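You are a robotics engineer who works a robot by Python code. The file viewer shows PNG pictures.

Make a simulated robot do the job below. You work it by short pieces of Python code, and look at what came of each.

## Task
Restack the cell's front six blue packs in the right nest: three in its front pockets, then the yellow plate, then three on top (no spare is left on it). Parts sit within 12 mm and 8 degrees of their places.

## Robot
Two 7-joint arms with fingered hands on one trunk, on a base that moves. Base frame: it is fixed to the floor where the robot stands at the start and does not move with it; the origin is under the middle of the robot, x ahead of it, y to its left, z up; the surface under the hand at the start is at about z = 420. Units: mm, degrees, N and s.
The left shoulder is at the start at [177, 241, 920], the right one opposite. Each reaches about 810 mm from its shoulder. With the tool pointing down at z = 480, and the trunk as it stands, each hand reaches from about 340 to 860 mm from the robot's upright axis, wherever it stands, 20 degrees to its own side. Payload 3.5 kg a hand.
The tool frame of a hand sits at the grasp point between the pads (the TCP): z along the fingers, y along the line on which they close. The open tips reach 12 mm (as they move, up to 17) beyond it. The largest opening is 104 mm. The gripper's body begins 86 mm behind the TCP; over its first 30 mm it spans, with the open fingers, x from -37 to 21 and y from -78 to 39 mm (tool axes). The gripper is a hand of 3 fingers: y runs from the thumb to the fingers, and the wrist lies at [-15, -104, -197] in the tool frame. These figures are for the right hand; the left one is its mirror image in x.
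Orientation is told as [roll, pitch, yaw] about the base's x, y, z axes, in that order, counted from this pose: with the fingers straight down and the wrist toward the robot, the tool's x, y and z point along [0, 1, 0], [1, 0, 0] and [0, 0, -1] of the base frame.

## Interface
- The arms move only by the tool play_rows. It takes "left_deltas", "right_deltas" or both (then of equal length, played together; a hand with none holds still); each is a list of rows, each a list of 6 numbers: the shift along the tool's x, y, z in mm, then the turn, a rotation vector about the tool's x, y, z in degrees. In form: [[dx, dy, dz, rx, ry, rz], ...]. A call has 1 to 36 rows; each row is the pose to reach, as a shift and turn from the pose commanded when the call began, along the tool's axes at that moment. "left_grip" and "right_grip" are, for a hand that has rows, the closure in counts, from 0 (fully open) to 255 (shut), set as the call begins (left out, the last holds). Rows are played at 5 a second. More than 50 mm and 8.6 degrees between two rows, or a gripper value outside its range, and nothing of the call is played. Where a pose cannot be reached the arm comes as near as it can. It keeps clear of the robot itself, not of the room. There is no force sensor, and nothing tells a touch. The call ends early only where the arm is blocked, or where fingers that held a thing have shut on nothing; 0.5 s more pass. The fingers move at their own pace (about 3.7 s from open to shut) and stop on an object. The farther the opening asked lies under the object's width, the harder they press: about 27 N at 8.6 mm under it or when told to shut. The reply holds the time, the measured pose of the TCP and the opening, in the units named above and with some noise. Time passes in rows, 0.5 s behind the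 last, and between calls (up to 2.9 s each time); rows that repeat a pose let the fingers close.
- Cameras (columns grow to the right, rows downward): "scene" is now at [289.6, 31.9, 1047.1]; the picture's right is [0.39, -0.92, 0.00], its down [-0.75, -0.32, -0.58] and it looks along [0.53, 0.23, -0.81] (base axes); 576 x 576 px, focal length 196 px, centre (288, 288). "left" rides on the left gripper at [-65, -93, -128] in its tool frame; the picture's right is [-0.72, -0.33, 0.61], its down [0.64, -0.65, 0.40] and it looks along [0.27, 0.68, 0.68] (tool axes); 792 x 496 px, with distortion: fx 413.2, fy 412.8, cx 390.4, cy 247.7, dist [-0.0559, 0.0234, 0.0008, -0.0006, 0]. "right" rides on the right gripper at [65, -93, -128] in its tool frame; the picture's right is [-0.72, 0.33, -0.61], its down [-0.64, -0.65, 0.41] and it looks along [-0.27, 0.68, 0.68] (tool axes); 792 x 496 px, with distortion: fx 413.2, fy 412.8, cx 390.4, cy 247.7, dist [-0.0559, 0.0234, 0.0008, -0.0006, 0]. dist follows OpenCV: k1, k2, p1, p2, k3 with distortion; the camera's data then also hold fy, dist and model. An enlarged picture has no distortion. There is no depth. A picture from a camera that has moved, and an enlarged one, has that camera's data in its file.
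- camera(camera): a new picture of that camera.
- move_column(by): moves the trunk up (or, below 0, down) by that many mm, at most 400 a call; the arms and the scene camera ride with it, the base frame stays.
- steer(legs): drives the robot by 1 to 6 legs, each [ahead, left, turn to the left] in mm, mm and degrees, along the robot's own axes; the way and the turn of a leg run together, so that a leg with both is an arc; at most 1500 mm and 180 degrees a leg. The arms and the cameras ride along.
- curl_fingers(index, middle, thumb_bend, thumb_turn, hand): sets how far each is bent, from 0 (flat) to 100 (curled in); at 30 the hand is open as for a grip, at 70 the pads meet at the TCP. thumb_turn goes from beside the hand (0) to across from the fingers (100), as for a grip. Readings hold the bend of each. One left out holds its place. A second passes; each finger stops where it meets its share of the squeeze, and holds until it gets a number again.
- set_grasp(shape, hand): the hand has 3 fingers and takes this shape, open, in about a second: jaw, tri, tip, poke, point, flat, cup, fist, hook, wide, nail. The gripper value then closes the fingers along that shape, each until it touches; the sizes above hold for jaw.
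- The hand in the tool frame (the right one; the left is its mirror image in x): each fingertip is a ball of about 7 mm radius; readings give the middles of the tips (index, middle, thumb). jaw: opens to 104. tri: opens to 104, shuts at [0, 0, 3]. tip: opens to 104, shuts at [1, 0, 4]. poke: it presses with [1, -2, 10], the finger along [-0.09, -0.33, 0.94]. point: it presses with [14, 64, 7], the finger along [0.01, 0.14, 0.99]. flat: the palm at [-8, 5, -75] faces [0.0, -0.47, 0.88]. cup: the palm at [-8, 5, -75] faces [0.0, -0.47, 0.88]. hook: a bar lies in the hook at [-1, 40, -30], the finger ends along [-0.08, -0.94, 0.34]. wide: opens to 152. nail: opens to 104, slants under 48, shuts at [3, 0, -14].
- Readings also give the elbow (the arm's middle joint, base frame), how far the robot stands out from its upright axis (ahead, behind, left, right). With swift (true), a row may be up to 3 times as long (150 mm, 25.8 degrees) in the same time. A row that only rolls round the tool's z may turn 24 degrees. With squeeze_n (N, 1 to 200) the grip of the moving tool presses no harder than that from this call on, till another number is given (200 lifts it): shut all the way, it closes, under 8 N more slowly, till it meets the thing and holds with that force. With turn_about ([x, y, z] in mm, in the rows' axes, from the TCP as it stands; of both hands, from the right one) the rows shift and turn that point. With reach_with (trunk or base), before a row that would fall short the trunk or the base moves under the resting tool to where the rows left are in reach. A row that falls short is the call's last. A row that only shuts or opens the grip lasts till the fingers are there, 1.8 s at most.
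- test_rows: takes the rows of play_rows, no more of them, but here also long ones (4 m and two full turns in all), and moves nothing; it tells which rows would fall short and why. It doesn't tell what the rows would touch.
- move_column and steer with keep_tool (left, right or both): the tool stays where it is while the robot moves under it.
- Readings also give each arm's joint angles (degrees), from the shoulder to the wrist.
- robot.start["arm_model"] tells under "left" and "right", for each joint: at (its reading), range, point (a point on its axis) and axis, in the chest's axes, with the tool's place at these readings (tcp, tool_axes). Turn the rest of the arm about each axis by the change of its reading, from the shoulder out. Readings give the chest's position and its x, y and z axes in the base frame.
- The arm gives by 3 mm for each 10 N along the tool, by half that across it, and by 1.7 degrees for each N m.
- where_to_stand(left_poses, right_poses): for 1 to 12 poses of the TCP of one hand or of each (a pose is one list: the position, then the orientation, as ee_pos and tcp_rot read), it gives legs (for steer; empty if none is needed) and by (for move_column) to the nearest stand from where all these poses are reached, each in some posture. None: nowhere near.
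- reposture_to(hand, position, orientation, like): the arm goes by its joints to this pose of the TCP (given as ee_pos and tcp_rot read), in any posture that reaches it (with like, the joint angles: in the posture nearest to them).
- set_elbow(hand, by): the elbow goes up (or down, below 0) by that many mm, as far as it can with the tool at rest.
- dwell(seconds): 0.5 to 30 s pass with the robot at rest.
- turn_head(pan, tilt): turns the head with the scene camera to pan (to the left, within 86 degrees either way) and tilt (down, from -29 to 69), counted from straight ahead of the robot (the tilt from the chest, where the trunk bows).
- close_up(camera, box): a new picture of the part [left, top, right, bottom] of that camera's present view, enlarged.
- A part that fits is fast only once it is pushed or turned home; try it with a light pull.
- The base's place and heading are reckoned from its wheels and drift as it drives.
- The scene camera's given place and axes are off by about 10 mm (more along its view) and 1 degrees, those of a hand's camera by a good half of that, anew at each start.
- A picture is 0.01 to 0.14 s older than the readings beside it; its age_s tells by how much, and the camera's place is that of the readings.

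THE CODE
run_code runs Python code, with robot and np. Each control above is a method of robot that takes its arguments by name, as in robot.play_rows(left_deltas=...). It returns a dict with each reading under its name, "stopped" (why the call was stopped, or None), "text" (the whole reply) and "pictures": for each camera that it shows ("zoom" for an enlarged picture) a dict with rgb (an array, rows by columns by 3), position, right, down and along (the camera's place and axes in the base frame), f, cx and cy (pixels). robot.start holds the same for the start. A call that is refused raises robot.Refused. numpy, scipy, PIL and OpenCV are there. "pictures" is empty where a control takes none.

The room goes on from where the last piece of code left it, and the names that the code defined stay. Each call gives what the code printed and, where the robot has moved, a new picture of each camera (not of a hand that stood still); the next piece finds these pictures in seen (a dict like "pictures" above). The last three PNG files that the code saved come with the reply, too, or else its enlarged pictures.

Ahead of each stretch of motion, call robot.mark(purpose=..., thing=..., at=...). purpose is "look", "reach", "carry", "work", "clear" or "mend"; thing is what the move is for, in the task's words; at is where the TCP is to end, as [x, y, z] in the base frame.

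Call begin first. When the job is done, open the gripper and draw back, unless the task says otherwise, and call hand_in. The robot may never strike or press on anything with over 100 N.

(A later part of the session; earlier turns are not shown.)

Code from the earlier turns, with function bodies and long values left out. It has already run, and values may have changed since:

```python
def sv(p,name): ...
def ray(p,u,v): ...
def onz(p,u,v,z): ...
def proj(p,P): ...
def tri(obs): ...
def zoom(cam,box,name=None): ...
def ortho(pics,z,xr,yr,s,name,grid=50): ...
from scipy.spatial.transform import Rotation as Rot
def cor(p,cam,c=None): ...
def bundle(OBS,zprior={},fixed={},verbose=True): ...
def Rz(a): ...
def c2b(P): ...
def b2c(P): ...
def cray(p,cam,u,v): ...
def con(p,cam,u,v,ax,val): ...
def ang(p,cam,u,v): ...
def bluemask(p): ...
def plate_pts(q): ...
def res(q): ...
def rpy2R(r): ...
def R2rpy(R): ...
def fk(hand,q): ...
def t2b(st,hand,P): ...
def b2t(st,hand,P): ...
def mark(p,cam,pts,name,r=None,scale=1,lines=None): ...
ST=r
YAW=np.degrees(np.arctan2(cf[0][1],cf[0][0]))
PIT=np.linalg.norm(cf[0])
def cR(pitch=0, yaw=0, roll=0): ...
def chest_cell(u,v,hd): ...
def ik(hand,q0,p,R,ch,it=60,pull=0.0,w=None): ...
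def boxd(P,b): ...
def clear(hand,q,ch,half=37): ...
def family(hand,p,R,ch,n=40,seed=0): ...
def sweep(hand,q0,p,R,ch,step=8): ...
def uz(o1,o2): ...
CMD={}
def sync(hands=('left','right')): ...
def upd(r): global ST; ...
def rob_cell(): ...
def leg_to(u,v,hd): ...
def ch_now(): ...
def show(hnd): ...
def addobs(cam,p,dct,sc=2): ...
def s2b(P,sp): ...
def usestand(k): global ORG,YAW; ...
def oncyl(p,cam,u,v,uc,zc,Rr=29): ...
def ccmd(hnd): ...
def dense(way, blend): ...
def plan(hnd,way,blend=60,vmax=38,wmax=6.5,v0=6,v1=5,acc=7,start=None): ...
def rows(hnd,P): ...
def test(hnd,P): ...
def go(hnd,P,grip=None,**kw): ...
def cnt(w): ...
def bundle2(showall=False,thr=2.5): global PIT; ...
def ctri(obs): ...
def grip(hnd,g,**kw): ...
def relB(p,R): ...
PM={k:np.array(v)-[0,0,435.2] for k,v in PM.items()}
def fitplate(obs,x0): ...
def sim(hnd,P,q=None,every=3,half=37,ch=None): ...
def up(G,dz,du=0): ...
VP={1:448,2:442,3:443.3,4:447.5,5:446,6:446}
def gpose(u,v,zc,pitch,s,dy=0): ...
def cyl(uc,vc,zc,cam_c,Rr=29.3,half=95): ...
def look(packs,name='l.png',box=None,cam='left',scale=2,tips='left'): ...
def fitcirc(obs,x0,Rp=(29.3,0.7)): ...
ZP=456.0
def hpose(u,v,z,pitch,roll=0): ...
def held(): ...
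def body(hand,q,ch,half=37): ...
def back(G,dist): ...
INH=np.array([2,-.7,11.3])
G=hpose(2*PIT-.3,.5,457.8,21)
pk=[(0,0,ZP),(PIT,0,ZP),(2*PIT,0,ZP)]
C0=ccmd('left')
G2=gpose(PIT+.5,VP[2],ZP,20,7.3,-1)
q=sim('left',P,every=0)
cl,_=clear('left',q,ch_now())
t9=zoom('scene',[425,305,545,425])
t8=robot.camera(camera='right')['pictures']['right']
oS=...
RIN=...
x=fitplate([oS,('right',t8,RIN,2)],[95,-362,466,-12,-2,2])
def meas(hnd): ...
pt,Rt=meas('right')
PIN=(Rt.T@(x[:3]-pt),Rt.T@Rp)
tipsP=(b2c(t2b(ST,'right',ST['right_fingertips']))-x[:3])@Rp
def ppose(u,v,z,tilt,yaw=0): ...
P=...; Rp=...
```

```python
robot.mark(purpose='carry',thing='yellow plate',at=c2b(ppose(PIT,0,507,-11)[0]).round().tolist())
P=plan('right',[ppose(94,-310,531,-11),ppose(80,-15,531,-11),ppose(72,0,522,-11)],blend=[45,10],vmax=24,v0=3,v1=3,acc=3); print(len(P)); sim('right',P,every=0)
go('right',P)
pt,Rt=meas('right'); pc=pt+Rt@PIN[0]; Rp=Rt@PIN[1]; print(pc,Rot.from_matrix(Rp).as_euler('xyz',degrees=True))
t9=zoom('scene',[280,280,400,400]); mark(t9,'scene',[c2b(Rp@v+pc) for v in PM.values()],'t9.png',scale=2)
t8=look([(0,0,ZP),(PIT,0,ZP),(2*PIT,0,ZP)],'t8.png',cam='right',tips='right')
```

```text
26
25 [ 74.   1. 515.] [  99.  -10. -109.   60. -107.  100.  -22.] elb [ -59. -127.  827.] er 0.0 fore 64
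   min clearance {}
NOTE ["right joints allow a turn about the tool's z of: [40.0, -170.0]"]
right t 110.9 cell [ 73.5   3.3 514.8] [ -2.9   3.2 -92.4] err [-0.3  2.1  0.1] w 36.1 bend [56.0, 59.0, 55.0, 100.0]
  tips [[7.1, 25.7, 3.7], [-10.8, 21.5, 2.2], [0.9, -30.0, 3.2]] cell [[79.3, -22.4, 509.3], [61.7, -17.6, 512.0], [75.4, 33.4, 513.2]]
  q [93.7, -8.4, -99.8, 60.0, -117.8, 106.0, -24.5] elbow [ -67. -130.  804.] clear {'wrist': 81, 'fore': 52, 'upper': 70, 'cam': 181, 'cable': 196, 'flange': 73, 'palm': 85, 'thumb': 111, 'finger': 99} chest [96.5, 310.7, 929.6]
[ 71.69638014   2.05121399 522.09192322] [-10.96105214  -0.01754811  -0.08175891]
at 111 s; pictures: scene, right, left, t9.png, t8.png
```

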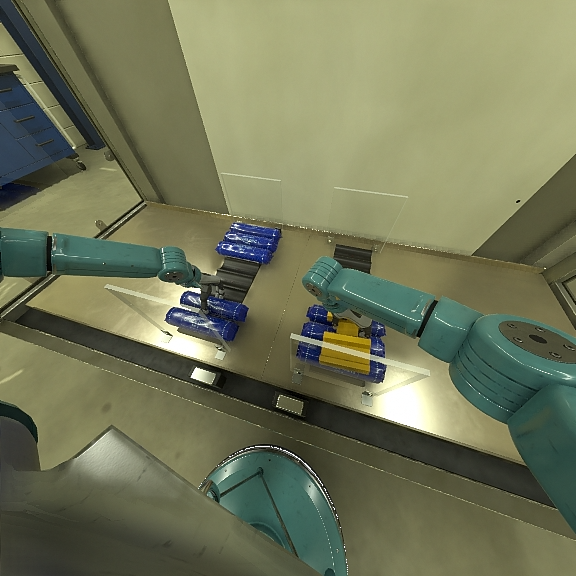

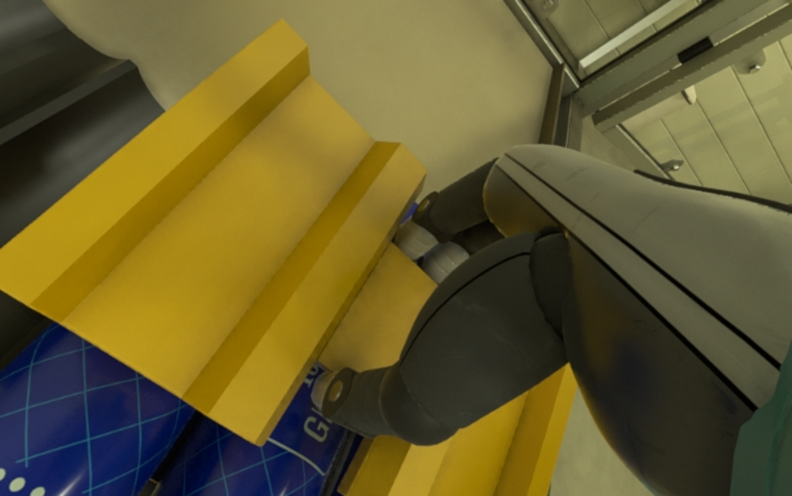

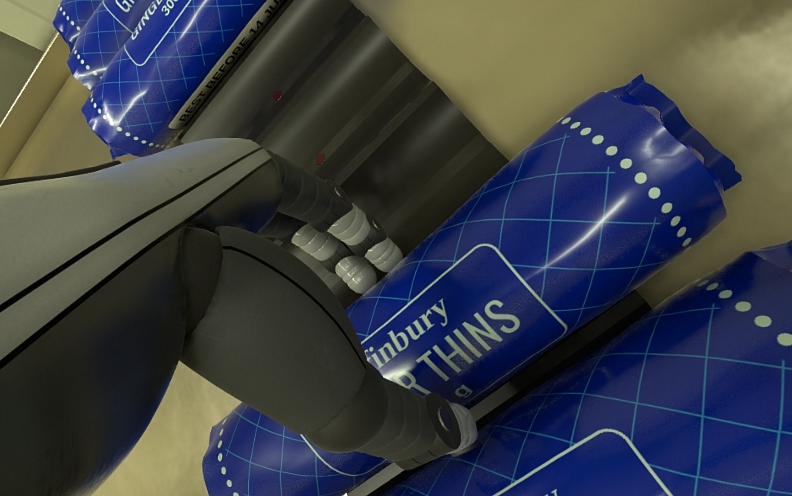

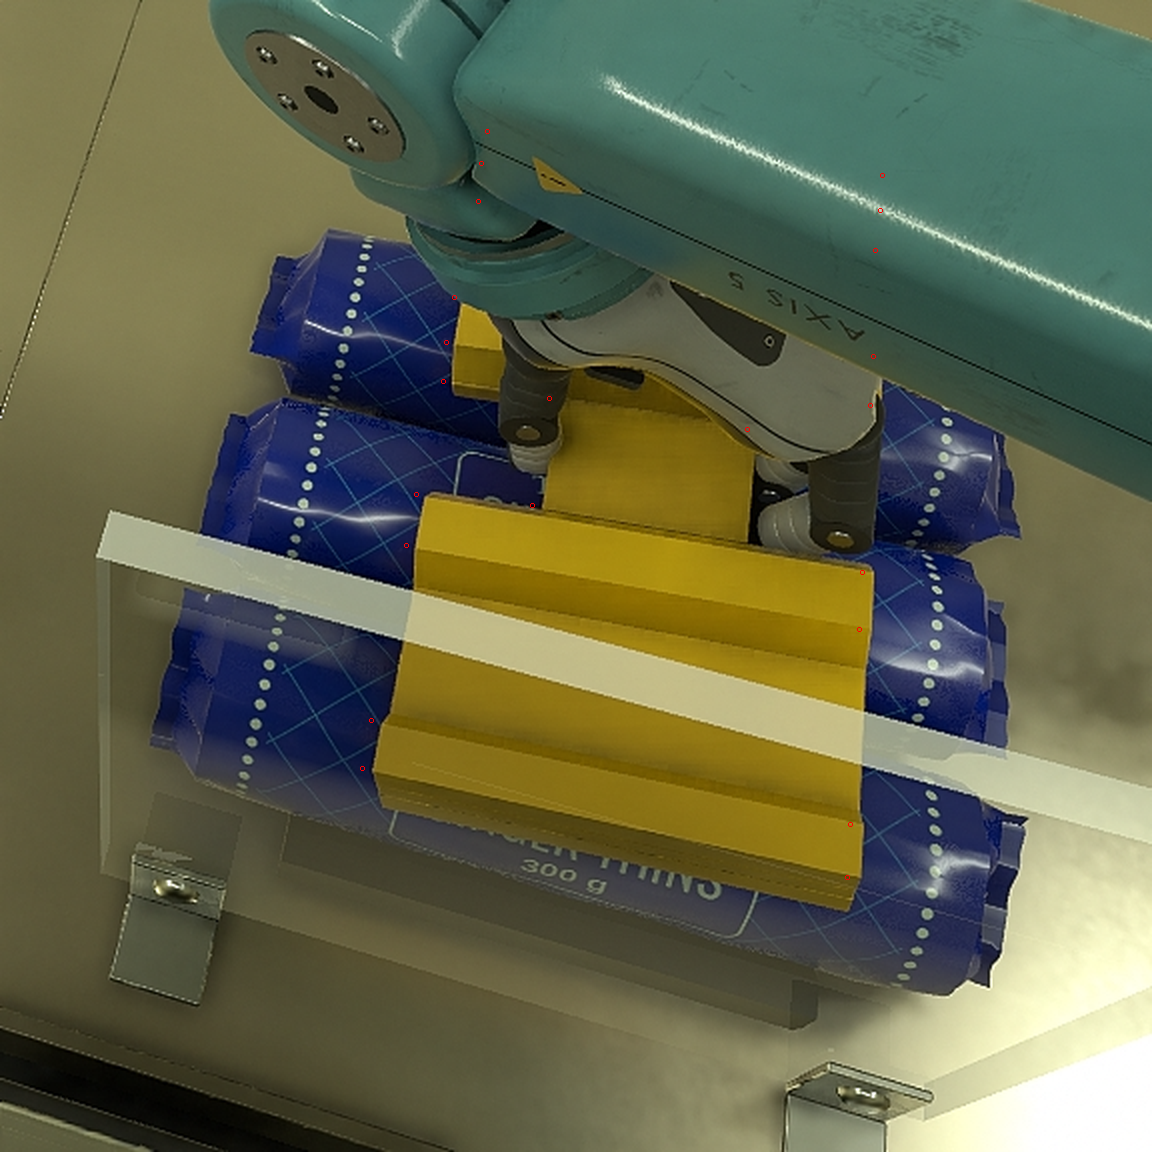

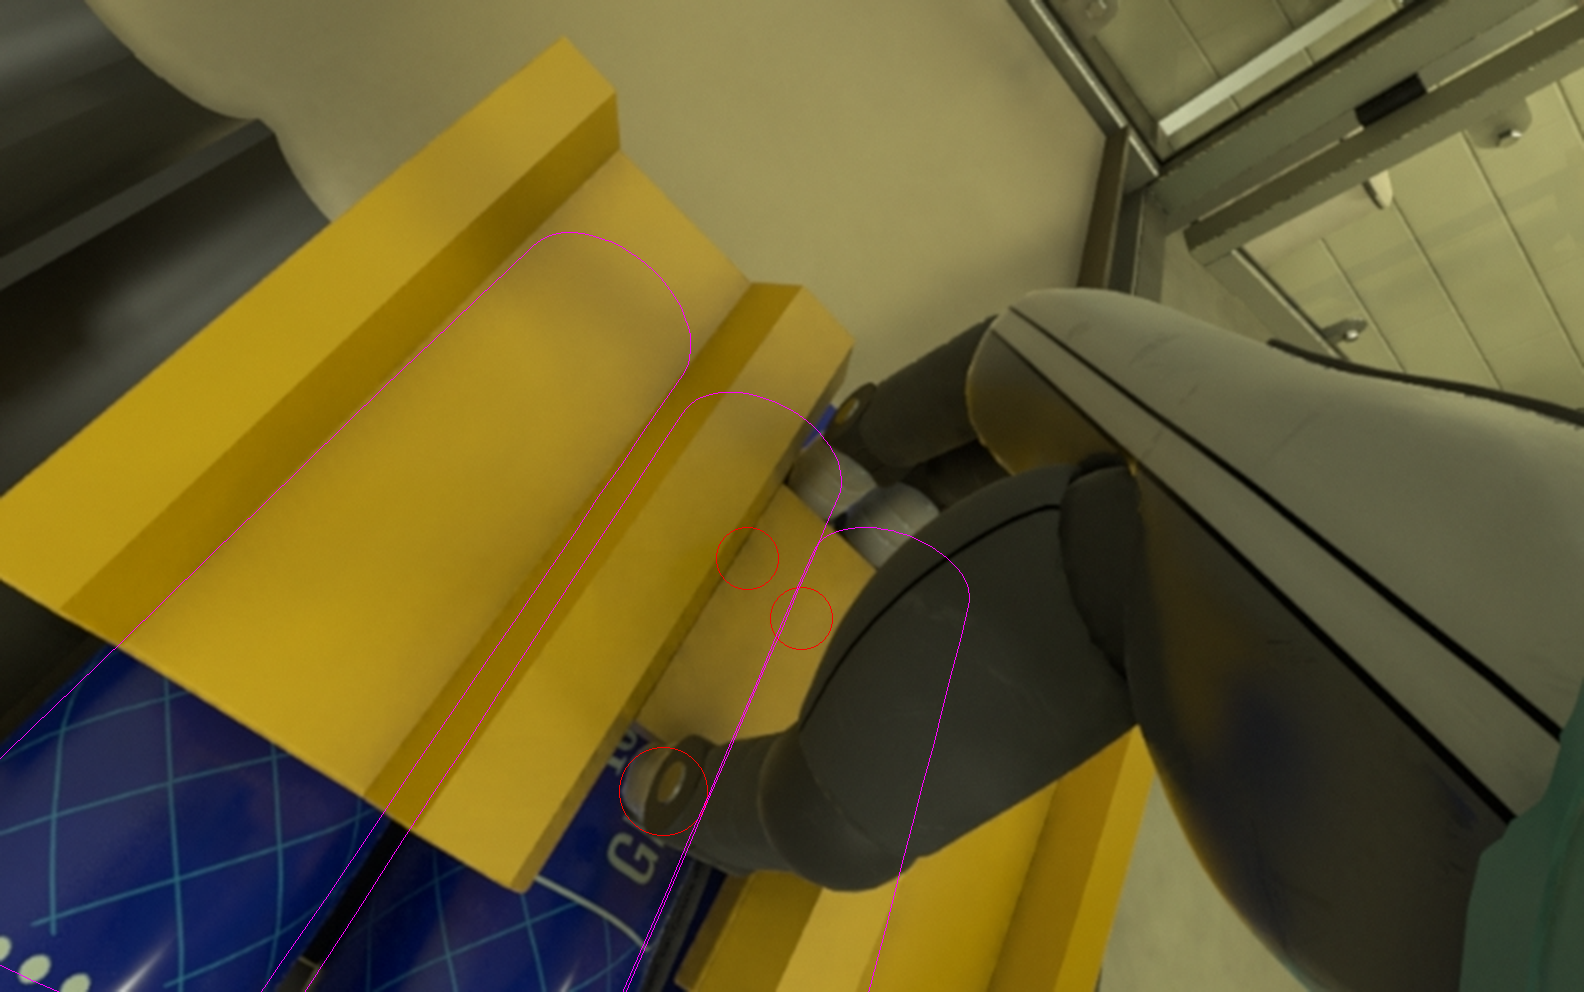

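```python
GP=ppose(67.8,0,505,-11)
P=plan('right',[ppose(68.2,0,514,-11),GP],blend=4,vmax=5,v0=3,v1=2,acc=3); print(len(P)); go('right',P)
assert np.linalg.norm(np.array(ST['right_ee_pos'])-CMD['right'][0])<6
robot.mark(purpose='clear',thing='yellow plate',at=c2b([110,-340,600]).round().tolist())
go('right',[GP],grip=cnt(76))
t9=zoom('scene',[280,280,400,400]); mark(t9,'scene',[c2b(v+[PIT,0,490.5]) for v in PM.values()],'t9.png',scale=2)
t8=robot.camera(camera='right')['pictures']['right']; mark(t8,'right',[c2b(v+[PIT,0,490.5]) for v in PM.values()],'t8.png',scale=2)
```

```text
5
NOTE ["right joints allow a turn about the tool's z of: [40.0, -170.0]"]
right t 112.3 cell [ 69.1   3.3 500.8] [ -2.8   2.9 -92.4] err [-0.4  2.   3.1] w 36.2 bend [56.0, 59.0, 55.0, 100.0]
  tips [[7.1, 25.7, 3.7], [-10.8, 21.5, 2.2], [0.9, -30.0, 3.2]] cell [[75.0, -22.4, 495.5], [57.4, -17.6, 498.0], [71.1, 33.4, 499.1]]
  q [92.1, -8.8, -100.9, 58.8, -118.7, 104.7, -24.1] elbow [ -72. -127.  797.] clear {'wrist': 72, 'fore': 41, 'upper': 64, 'cam': 176, 'cable': 190, 'flange': 68, 'palm': 80, 'thumb': 105, 'finger': 93} chest [95.2, 311.2, 930.6]
NOTE ["right joints allow a turn about the tool's z of: [40.0, -170.0]"]
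right t 114.3 cell [ 68.7   3.3 500.7] [ -2.9   2.8 -92.3] err [-0.8  2.   3. ] w 76.6 bend [39.0, 41.0, 40.0, 99.0]
  tips [[5.9, 48.2, 2.9], [-10.2, 44.7, 4.0], [0.2, -45.7, 3.7]] cell [[72.6, -44.8, 495.2], [56.6, -40.7, 495.0], [70.6, 49.1, 499.2]]
  q [92.1, -9.0, -101.0, 58.6, -118.6, 104.8, -24.2] elbow [ -70. -127.  794.] clear {'wrist': 71, 'fore': 41, 'upper': 64, 'cam': 175, 'cable': 190, 'flange': 67, 'palm': 79, 'thumb': 106, 'finger': 92} chest [95.2, 311.2, 930.5]
at 116 s; pictures: scene, right, t9.png, t8.png
```

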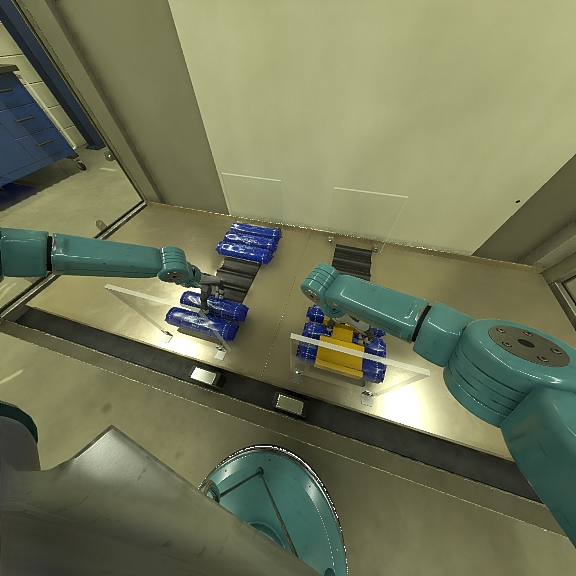

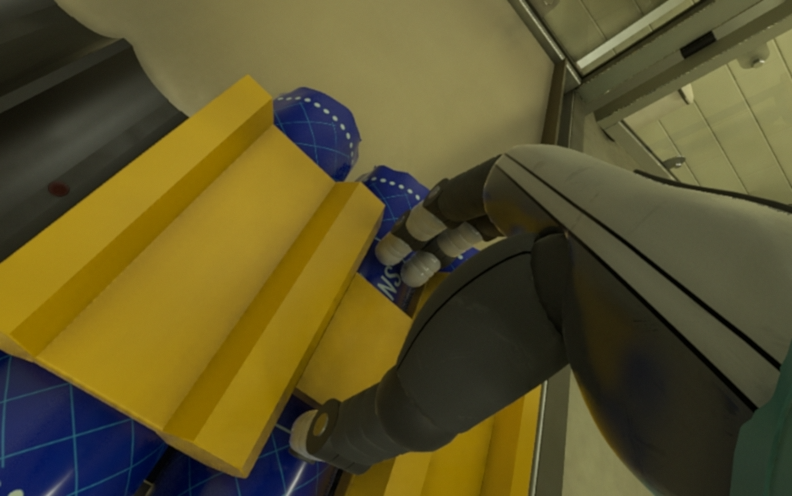

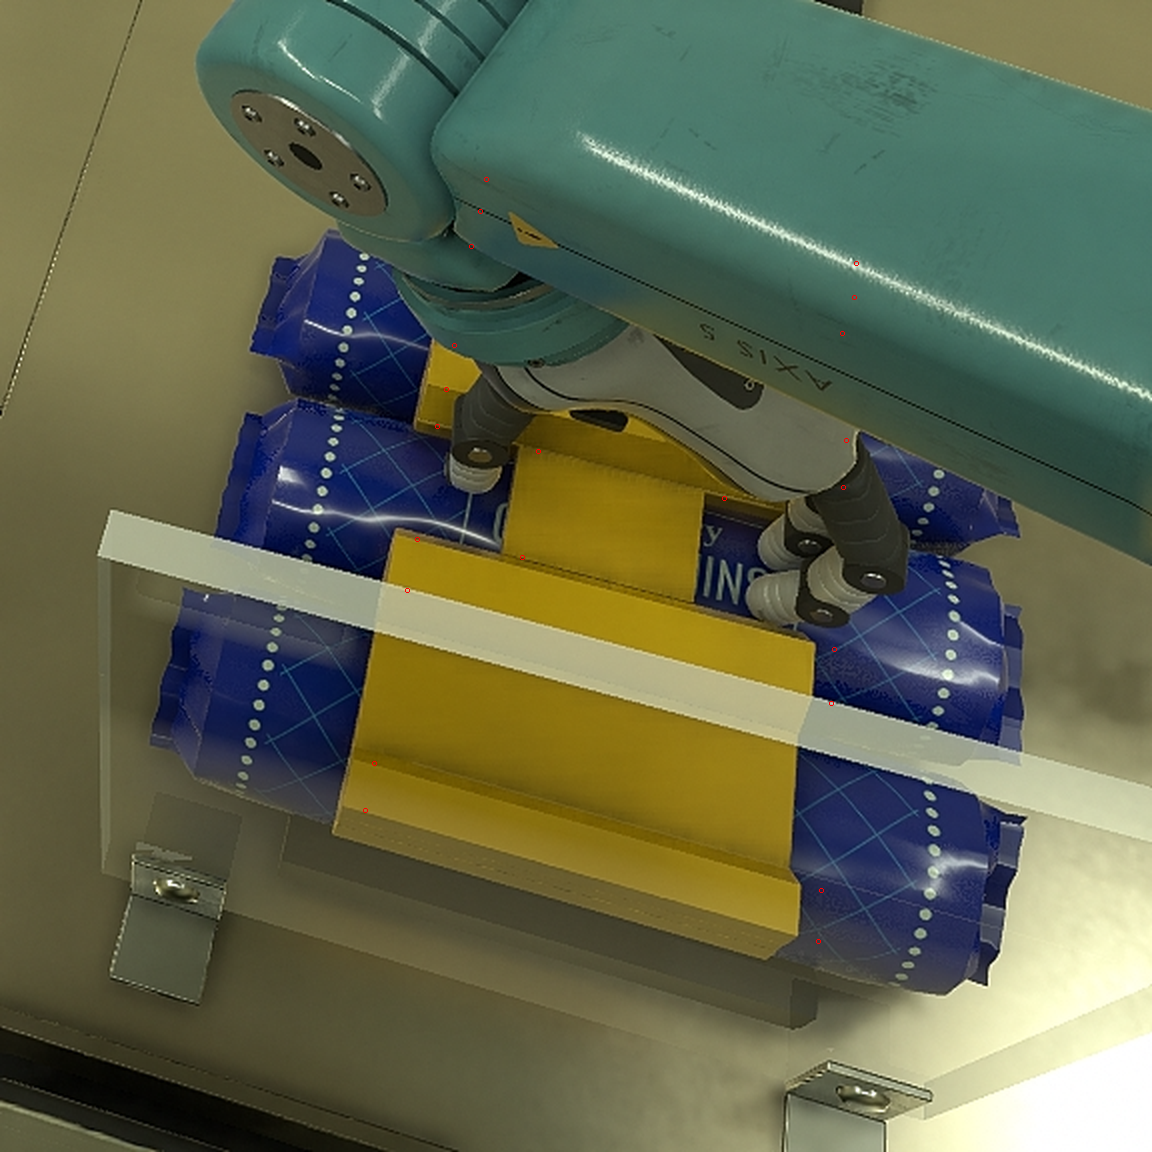

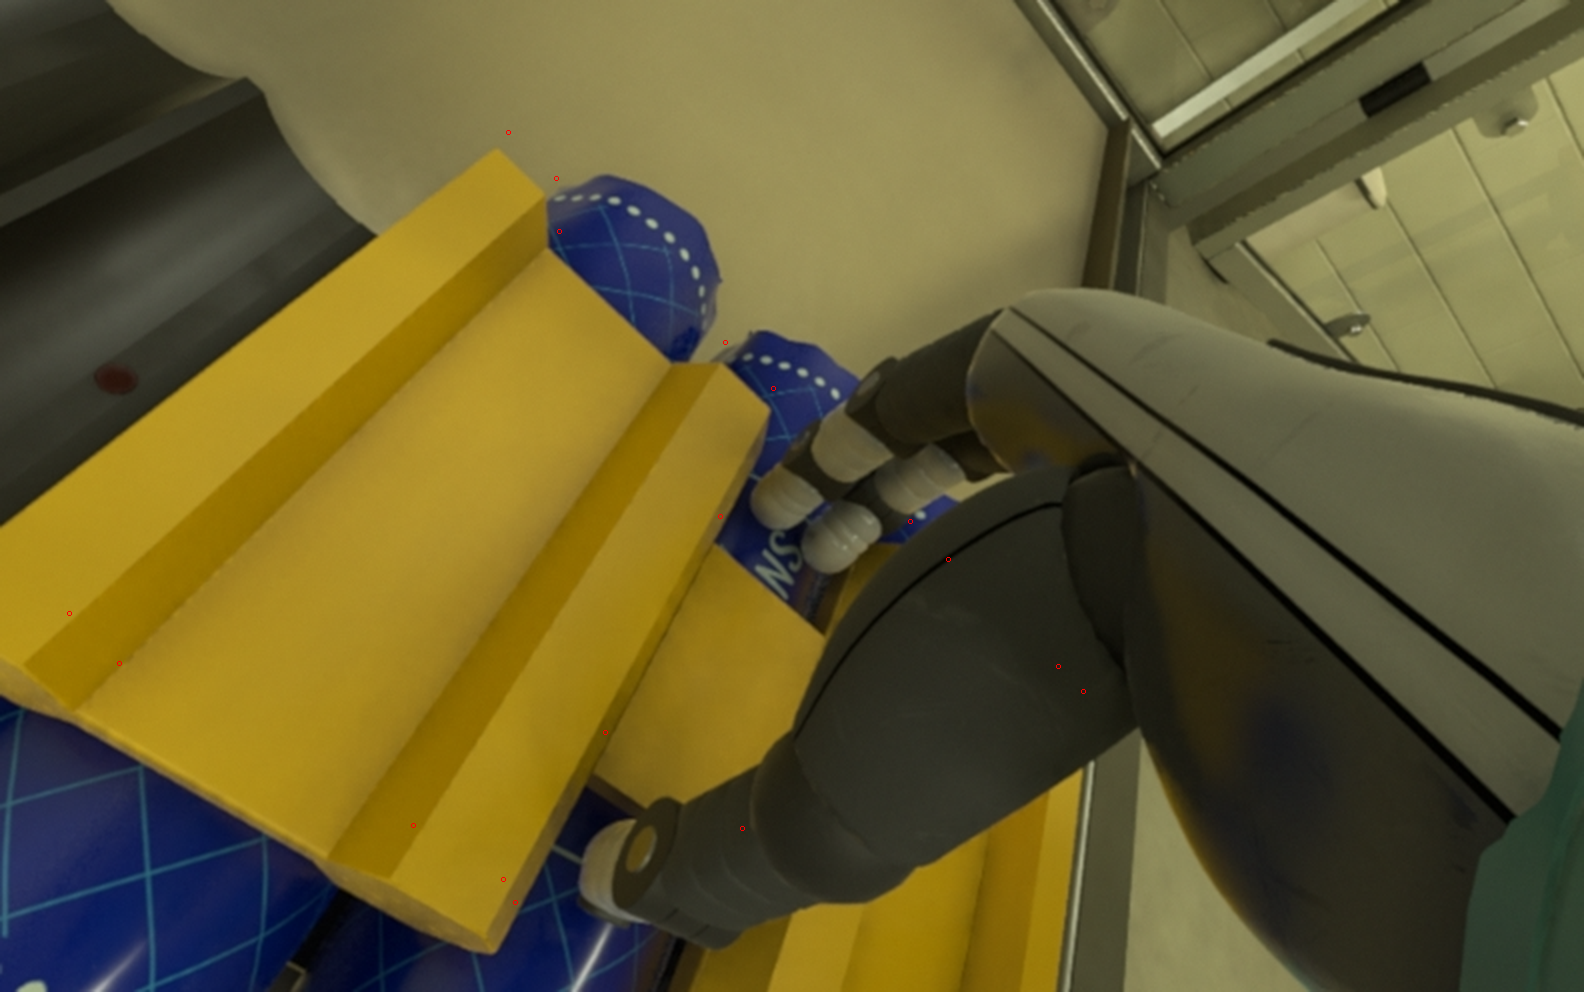

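```python
oS=('scene',t9,{'r2tfL':(393,537),'r2tfR':(814,645),'r1tfL':(349,753),'r1tnL':(340,802),'r1tfR':(800,884),'r1tnR':(797,935),'r3mnL':(413,421),'nL2':(502,553)},2)
oR=('right',t8,{'r4tfR':(497,149),'r4tnR':(545,193),'r4mnR':(548,247),'r3tfR':(722,363),'r3tnR':(771,409),'r4tnL':(22,665),'r4mnL':(74,712),'r3tfL':(388,880),'r3tnL':(482,935),'nR':(717,543),'nL':(592,773)},2)
fitplate([oS],[PIT,7,490,0,0,0]); fitplate([oR],[PIT,7,490,0,0,0]); fitplate([oS,oR],[PIT,7,490,0,0,0])
for k,pa,pb in [(0,(268,667),(936,843)),(1,(324,491),(953,630)),(2,(353,312),(938,473))]:
    A_=oncyl(t9,'scene',pa[0]/2,pa[1]/2,k*PIT,ZP+1);B_=oncyl(t9,'scene',pb[0]/2,pb[1]/2,k*PIT,ZP+1); print(k+1,A_.round(1),B_.round(1),round((A_[1]+B_[1])/2,1))
print('dot4 from hand',con(t8,'right',58,189.5,2,426.9))
```

```text
plate pose [ 64.39   7.19 494.24  -0.18   2.09  -0.21] rms 0.77
plate pose [ 65.99   7.8  492.    -0.13   0.05  -0.22] rms 1.59
plate pose [ 65.98   7.62 492.19  -0.28   0.36  -0.15] rms 1.75
1 [ -0.7  93.8 486. ] [  1.9 -94.9 485.9] -0.6
2 [ 58.3  89.2 484.7] [ 65.3 -98.3 486. ] -4.6
3 [123.2  92.8 484. ] [118.  -94.5 481.3] -0.9
dot4 from hand [200.    1.  426.9]
at 116 s; pictures: none, as the robot has not moved
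```

```python
def off(G,du=0,dv=0,dz=0): return (G[0]+[du,dv,dz],G[1])
robot.mark(purpose='mend',thing='yellow plate and the middle blue pack',at=c2b(GP[0]+[0,-11.5,5.5]).round().tolist())
P=[off(GP,0,2,.3),off(GP,0,4,.3),off(GP,0,4.6,1.5),off(GP,0,4.6,5.5),off(GP,0,1,5.5),off(GP,0,-3.5,5.5),off(GP,0,-7,5.5),off(GP,0,-9.7,5.5),off(GP,0,-11.5,5.5)]
go('right',P)
t9=zoom('scene',[280,280,400,400]); cc=b2c(cor(t9,'scene')['position'])
mark(t9,'scene',[c2b(v+[PIT-.7,0,492.3]) for v in PM.values()],'t9.png',scale=2,lines=sum([cyl(k*PIT,0,ZP+1,cc)[2:] for k in range(3)],[]))
t8=robot.camera(camera='right')['pictures']['right']; mark(t8,'right',[c2b(v+[PIT-.7,0,492.3]) for v in PM.values()],'t8.png',scale=1.5)
```

```text
NOTE ["right joints allow a turn about the tool's z of: [40.0, -170.0]"]
right t 118.7 cell [ 68.4  -8.9 504.7] [ -2.8   3.2 -92.4] err [-1.2  1.3  1.5] w 77.7 bend [41.0, 41.0, 40.0, 99.0]
  tips [[6.3, 43.9, 4.2], [-10.7, 45.2, 4.0], [0.2, -45.7, 3.7]] cell [[72.6, -52.7, 497.8], [55.6, -53.3, 498.7], [70.3, 36.9, 503.6]]
  q [92.9, -6.2, -100.7, 62.2, -118.2, 104.9, -23.7] elbow [ -67. -142.  800.] clear {'wrist': 73, 'fore': 44, 'upper': 68, 'cam': 176, 'cable': 190, 'flange': 68, 'palm': 80, 'thumb': 106, 'finger': 93} chest [95.5, 311.2, 930.4]
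at 120 s; pictures: scene, right, left, t9.png, t8.png
```

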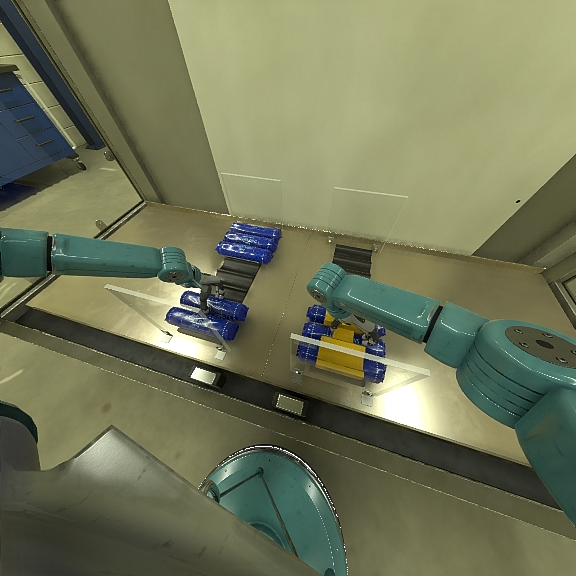

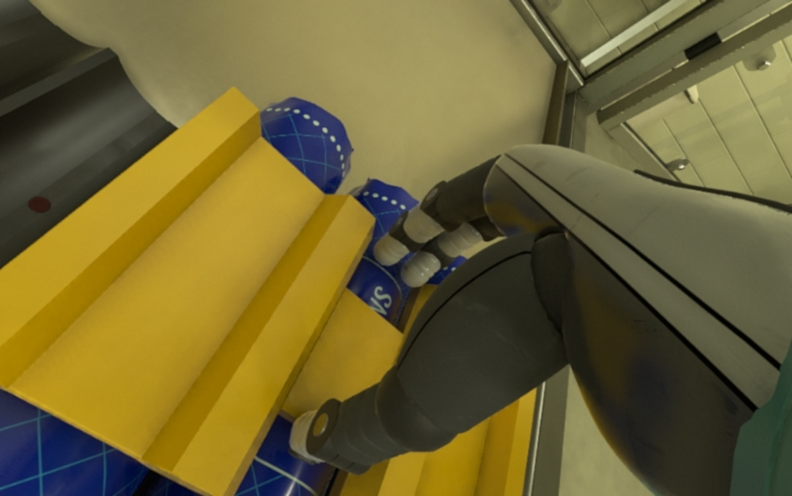

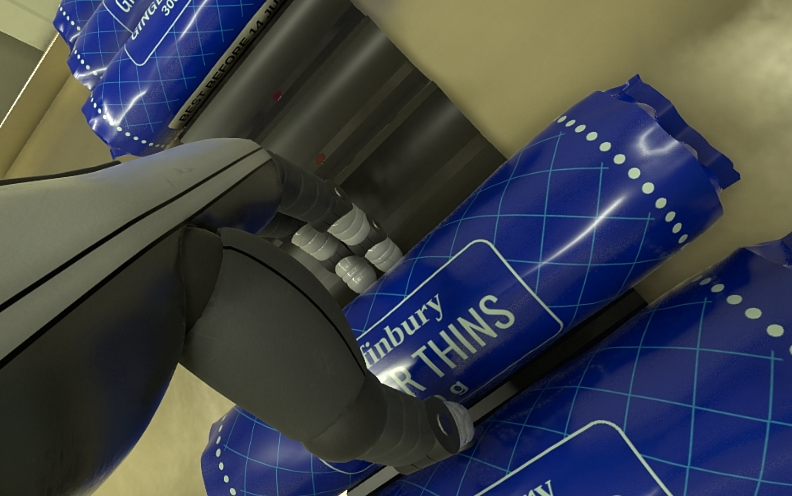

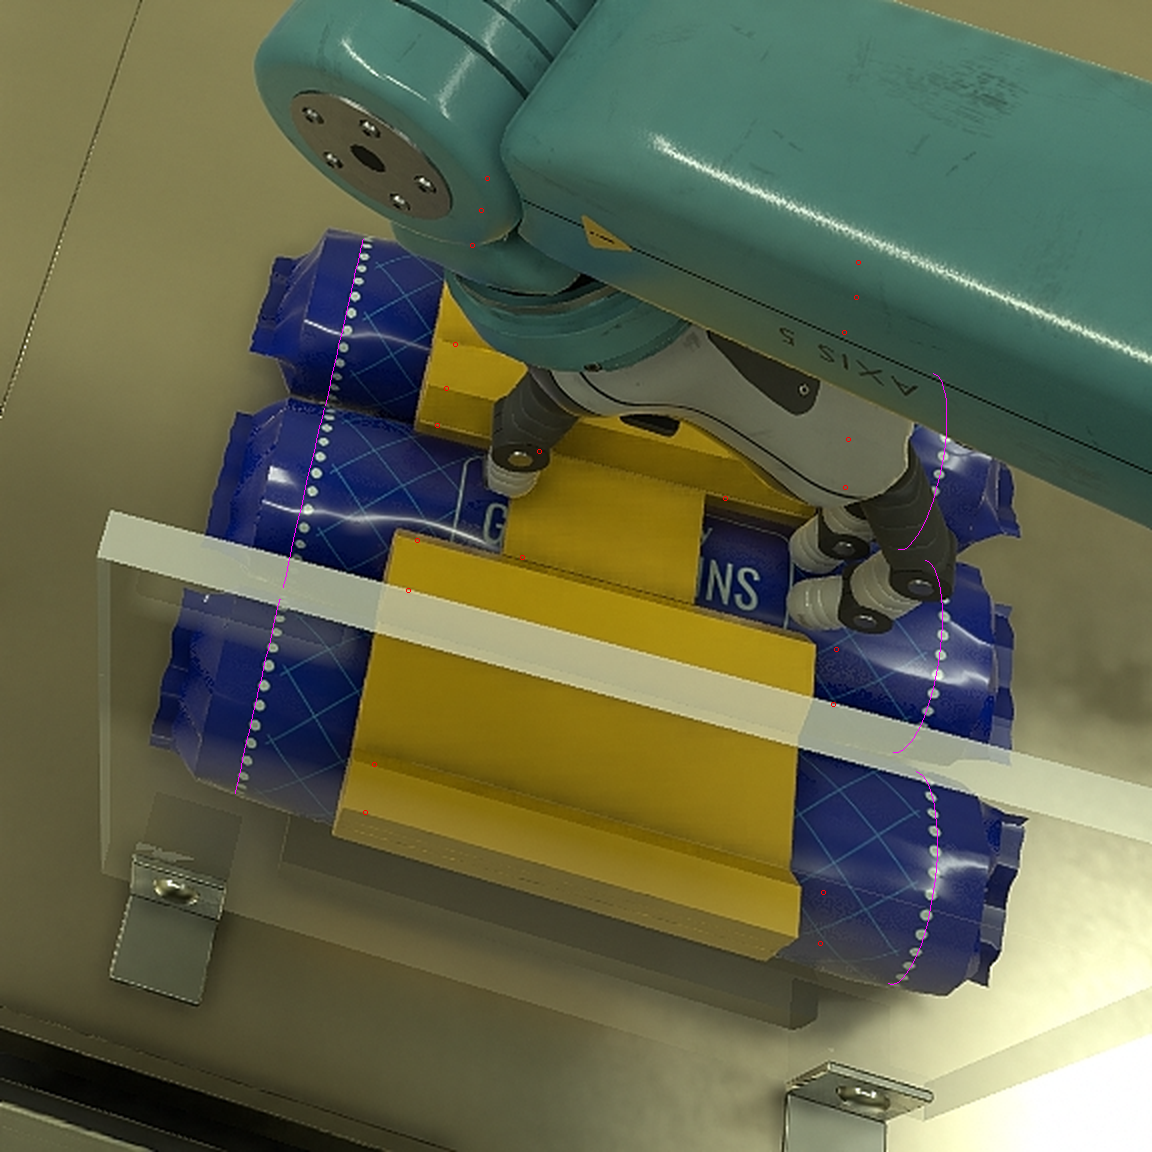

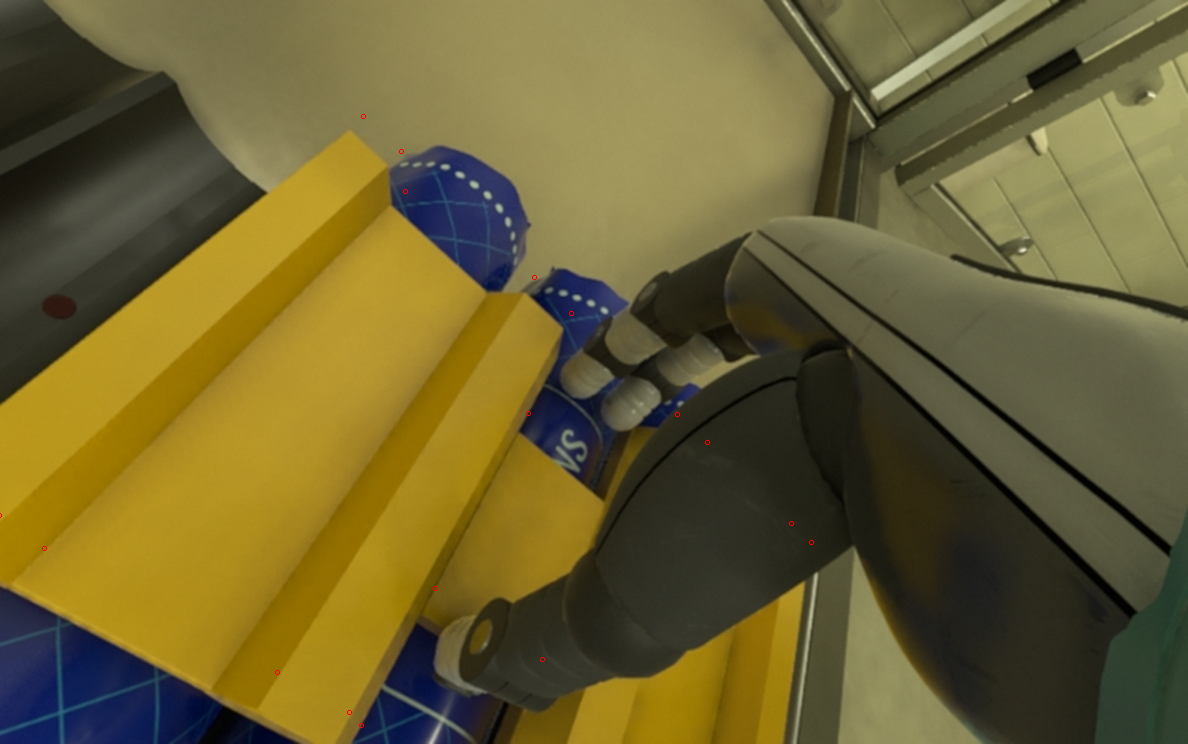

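```python
C0=ccmd('right'); piv=C0[0]+C0[1]@np.array([0,44.5,4]); Rr_=Rot.from_euler('x',-4.4,degrees=True).as_matrix()
C1=(piv+Rr_@(C0[0]-piv),Rr_@C0[1]); th=lambda C: (C[0]+C[1]@np.array([0.2,-45.7,3.7])).round(1); print(th(C0),th(C1))
dv=th(C0)[1]-th(C1)[1]
Rh=Rot.from_euler('x',-2.2,degrees=True).as_matrix(); Ch=(piv+Rh@(C0[0]-piv),Rh@C0[1])
P=[off(C0,0,3),off(C0,0,7),off(Ch,0,10,.3),off(C1,0,10+dv,.6),off(C1,0,8+dv,.6),off(C1,0,5+dv,.6),off(C1,0,2+dv,.6),off(C1,0,-.5+dv,.6)]
sim('right',P,every=0)
robot.mark(purpose='mend',thing='yellow plate',at=c2b(P[-1][0]).round().tolist())
go('right',P)
t9=zoom('scene',[280,280,400,400]); cc=b2c(cor(t9,'scene')['position'])
mark(t9,'scene',[c2b(v+[PIT-.7,0,492.3]) for v in PM.values()],'t9.png',scale=2,lines=sum([cyl(k*PIT,0,ZP+1,cc)[2:] for k in range(3)],[]))
t8=robot.camera(camera='right')['pictures']['right']; mark(t8,'right',[c2b(v+[PIT-.7,0,492.3]) for v in PM.values()],'t8.png',scale=1.5)
```

```text
[ 71.4  35.6 502. ] [ 71.4  35.7 495.1]
7 [ 70. -10. 500.] [  92.  -10. -103.   56. -119.  106.  -25.] elb [ -73. -121.  797.] er 0.0 fore 37
   min clearance {'fore': 37}
NOTE ["right joints allow a turn about the tool's z of: [30.0, -150.0]"]
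right t 123.0 cell [ 68.6  -9.6 500.8] [ -2.5  -1.  -92.5] err [-1.   0.8  0.4] w 77.7 bend [41.0, 41.0, 40.0, 99.0]
  tips [[6.3, 43.9, 4.2], [-10.7, 45.2, 4.0], [0.2, -45.7, 3.7]] cell [[72.8, -53.8, 497.1], [55.8, -54.4, 498.1], [70.6, 36.0, 496.3]]
  q [90.7, -9.6, -100.1, 57.1, -122.2, 108.1, -25.0] elbow [ -74. -124.  792.] clear {'wrist': 70, 'fore': 34, 'upper': 57, 'cam': 175, 'cable': 189, 'flange': 67, 'palm': 79, 'thumb': 106, 'finger': 91} chest [95.6, 311.3, 930.1]
at 125 s; pictures: scene, right, t9.png, t8.png
```

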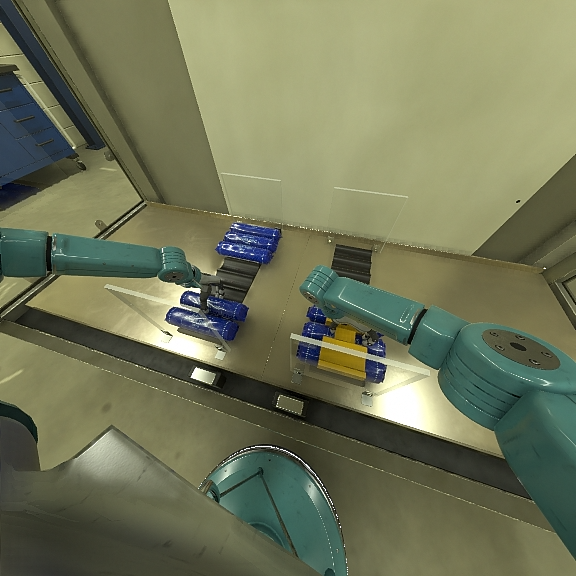

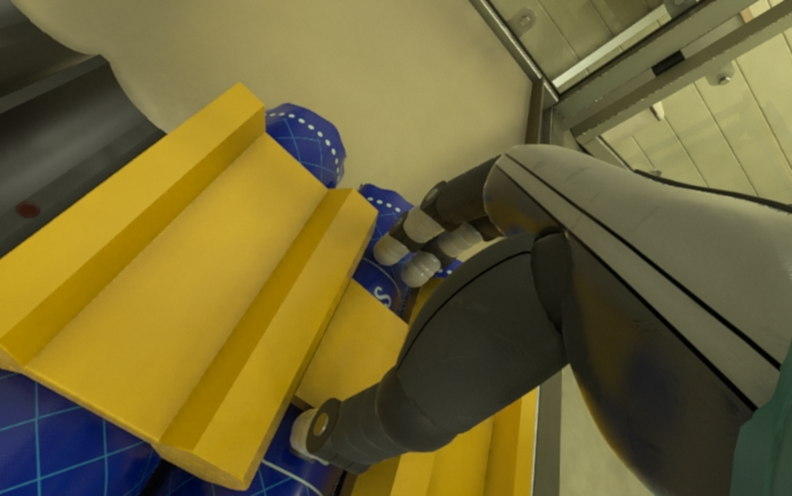

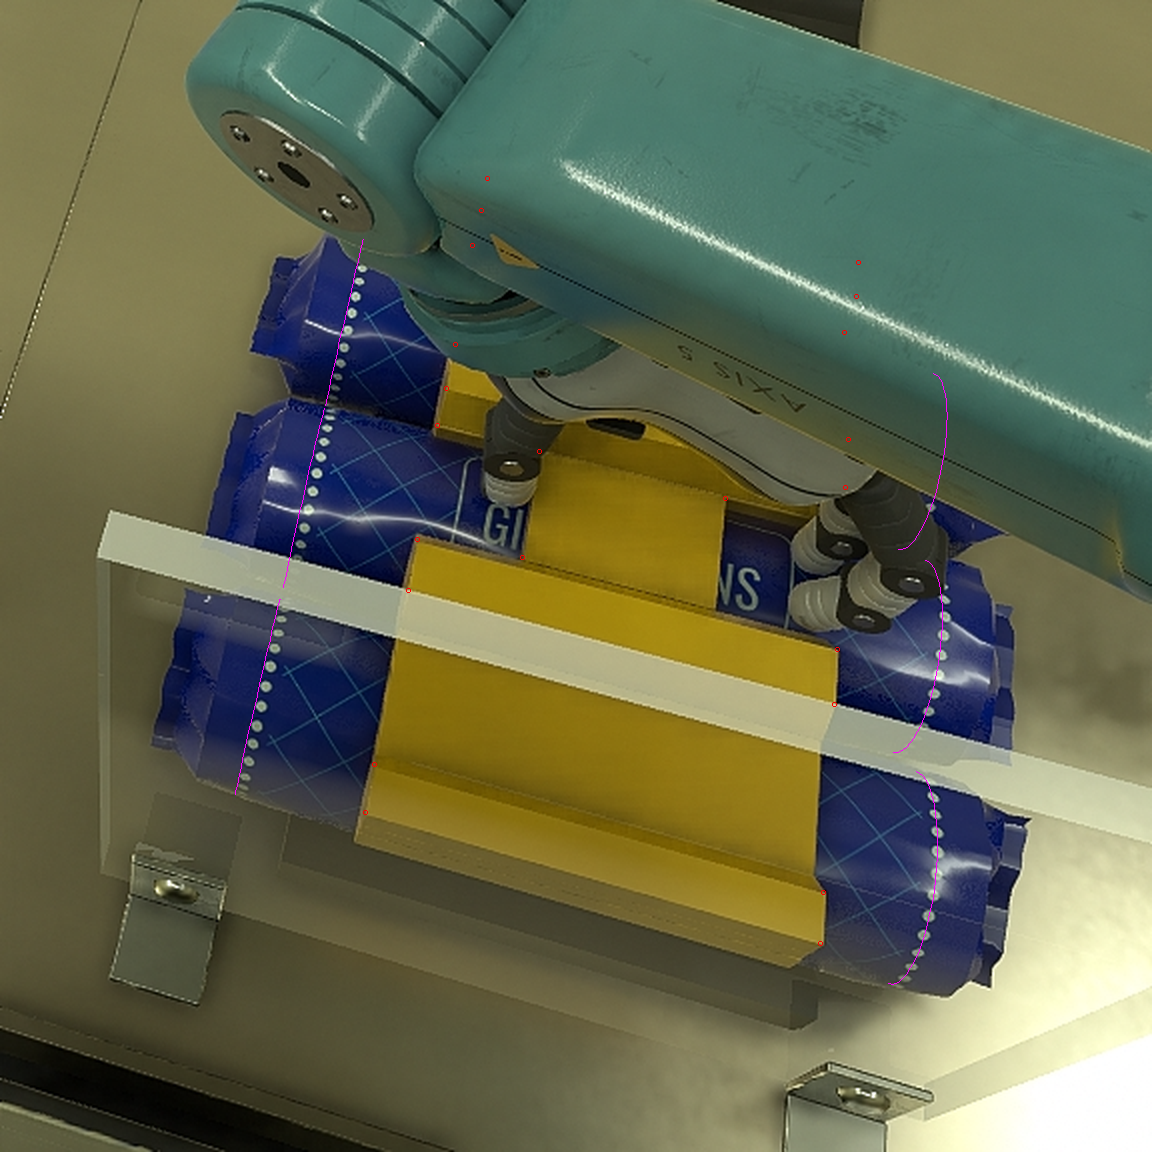

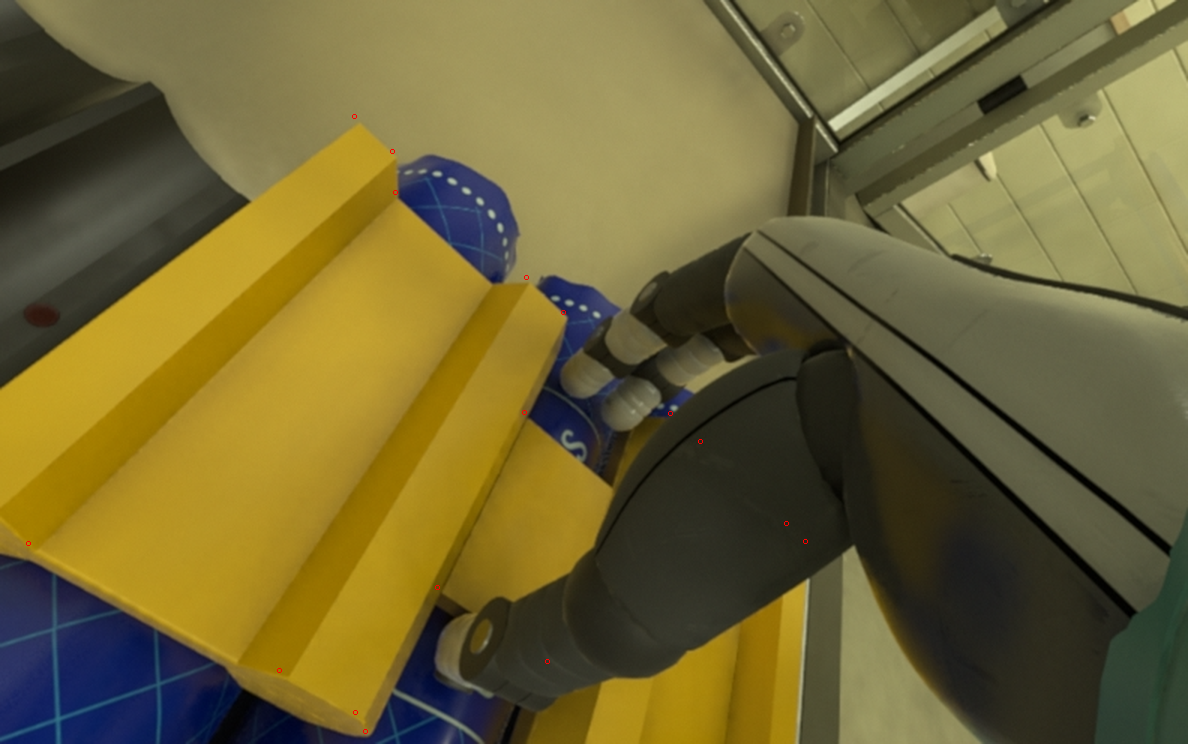

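```python
C0=ccmd('right')
robot.mark(purpose='clear',thing='yellow plate',at=c2b([110,-370,590]).round().tolist())
P=plan('right',[off(C0,0,3,6),off(C0,0,3,70),((110,-370,590),cR(3,-85))],blend=[3,35],vmax=38,v0=3,v1=5,acc=5); print(len(P)); sim('right',P,every=0); go('right',P)
go('left',[G2],grip=255,squeeze_n=18)
INH=b2t(ST,'left',c2b([PIT+.5,VP[2],ZP])); print(INH)
ZT=526.3
robot.mark(purpose='carry',thing='blue pack',at=c2b(hpose(0,0,ZT,28)[0]).round().tolist())
P=plan('left',[up(G2,24,2)],vmax=9,v0=3,v1=7,acc=3); print(len(P)); go('left',P)
pk=[(1,VP[1],ZP),tuple(held())]
v1=look(pk,scale=1.2); v2=look(pk,'s.png',[150,245,260,355],'scene',1.2)
t9=zoom('scene',[280,280,400,400]); cc=b2c(cor(t9,'scene')['position'])
mark(t9,'scene',[c2b(v+[PIT-.7,0,492.3]) for v in PM.values()],'t9.png',scale=1.5,lines=sum([cyl(k*PIT,0,ZP+1,cc)[2:] for k in range(3)],[]))
```

```text
21
20 [ 110. -370.  590.] [ 107.   46. -101.   85. -125.   89.  -58.] elb [-154. -391.  880.] er 0.0 wrist 194
   min clearance {'fore': 36, 'upper': 59}
NOTE ["right joints allow a turn about the tool's z of: [70.0, -80.0]"]
right t 129.8 cell [ 108.6 -368.4  592. ] [ -0.1   2.9 -85.1] err [-1.4  1.6  2. ] w 77.1 bend [41.0, 41.0, 41.0, 99.0]
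  tips [[6.3, 43.9, 4.2], [-10.7, 45.2, 4.0], [0.2, -45.7, 3.7]] cell [[118.6, -411.4, 585.6], [101.8, -414.1, 585.7], [104.9, -322.8, 590.6]]
  q [117.6, 44.1, -116.8, 85.9, -117.0, 82.7, -53.9] elbow [-142. -387.  913.] clear {'wrist': 193, 'fore': 205, 'upper': 286, 'cam': 253, 'cable': 265, 'flange': 206, 'palm': 235, 'thumb': 242, 'finger': 323} chest [96.3, 310.7, 928.8]
NOTE ["left joints allow a turn about the tool's z of: [10.0, -150.0]"]
left t 131.2 cell [ 74.2 441.2 466.2] [-0.1 19.8 -0.1] err [ 2.   0.5 -0.1] w 55.4 bend [52.0, 51.0, 46.0, 100.0]
  tips [[-5.7, 31.3, 3.9], [10.5, 32.0, 4.0], [0.0, -39.3, 3.1]] cell [[102.3, 435.5, 451.9], [103.0, 451.7, 451.6], [36.2, 441.3, 476.6]]
  q [90.2, 73.6, -105.5, 99.8, 55.4, -40.3, 53.9] elbow [-137.  576.  864.] clear {'wrist': 45, 'fore': 28, 'upper': 146, 'cam': 51, 'cable': 60, 'flange': 66, 'palm': 90, 'thumb': 75, 'finger': 140} chest [96.2, 310.6, 928.8]
[ 0.77926834 -2.96513841 11.9070796 ]
5
NOTE ["left joints allow a turn about the tool's z of: [20.0, -160.0]"]
left t 132.7 cell [ 75.  441.9 489.7] [-0.1 19.8 -0.1] err [ 0.8  1.2 -0.6] w 55.5 bend [52.0, 51.0, 46.0, 100.0]
  tips [[-5.7, 31.3, 3.9], [10.3, 31.3, 3.9], [0.0, -39.3, 3.1]] cell [[103.1, 436.1, 475.4], [103.1, 452.1, 475.4], [36.9, 441.9, 500.1]]
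  q [92.4, 76.1, -103.9, 102.9, 57.6, -43.7, 51.7] elbow [-145.  584.  874.] clear {'wrist': 51, 'fore': 44, 'upper': 158, 'cam': 53, 'cable': 63, 'flange': 68, 'palm': 92, 'thumb': 77, 'finger': 143} chest [96.4, 310.7, 928.8]
at 133 s; pictures: scene, right, left, l.png, s.png, t9.png
```

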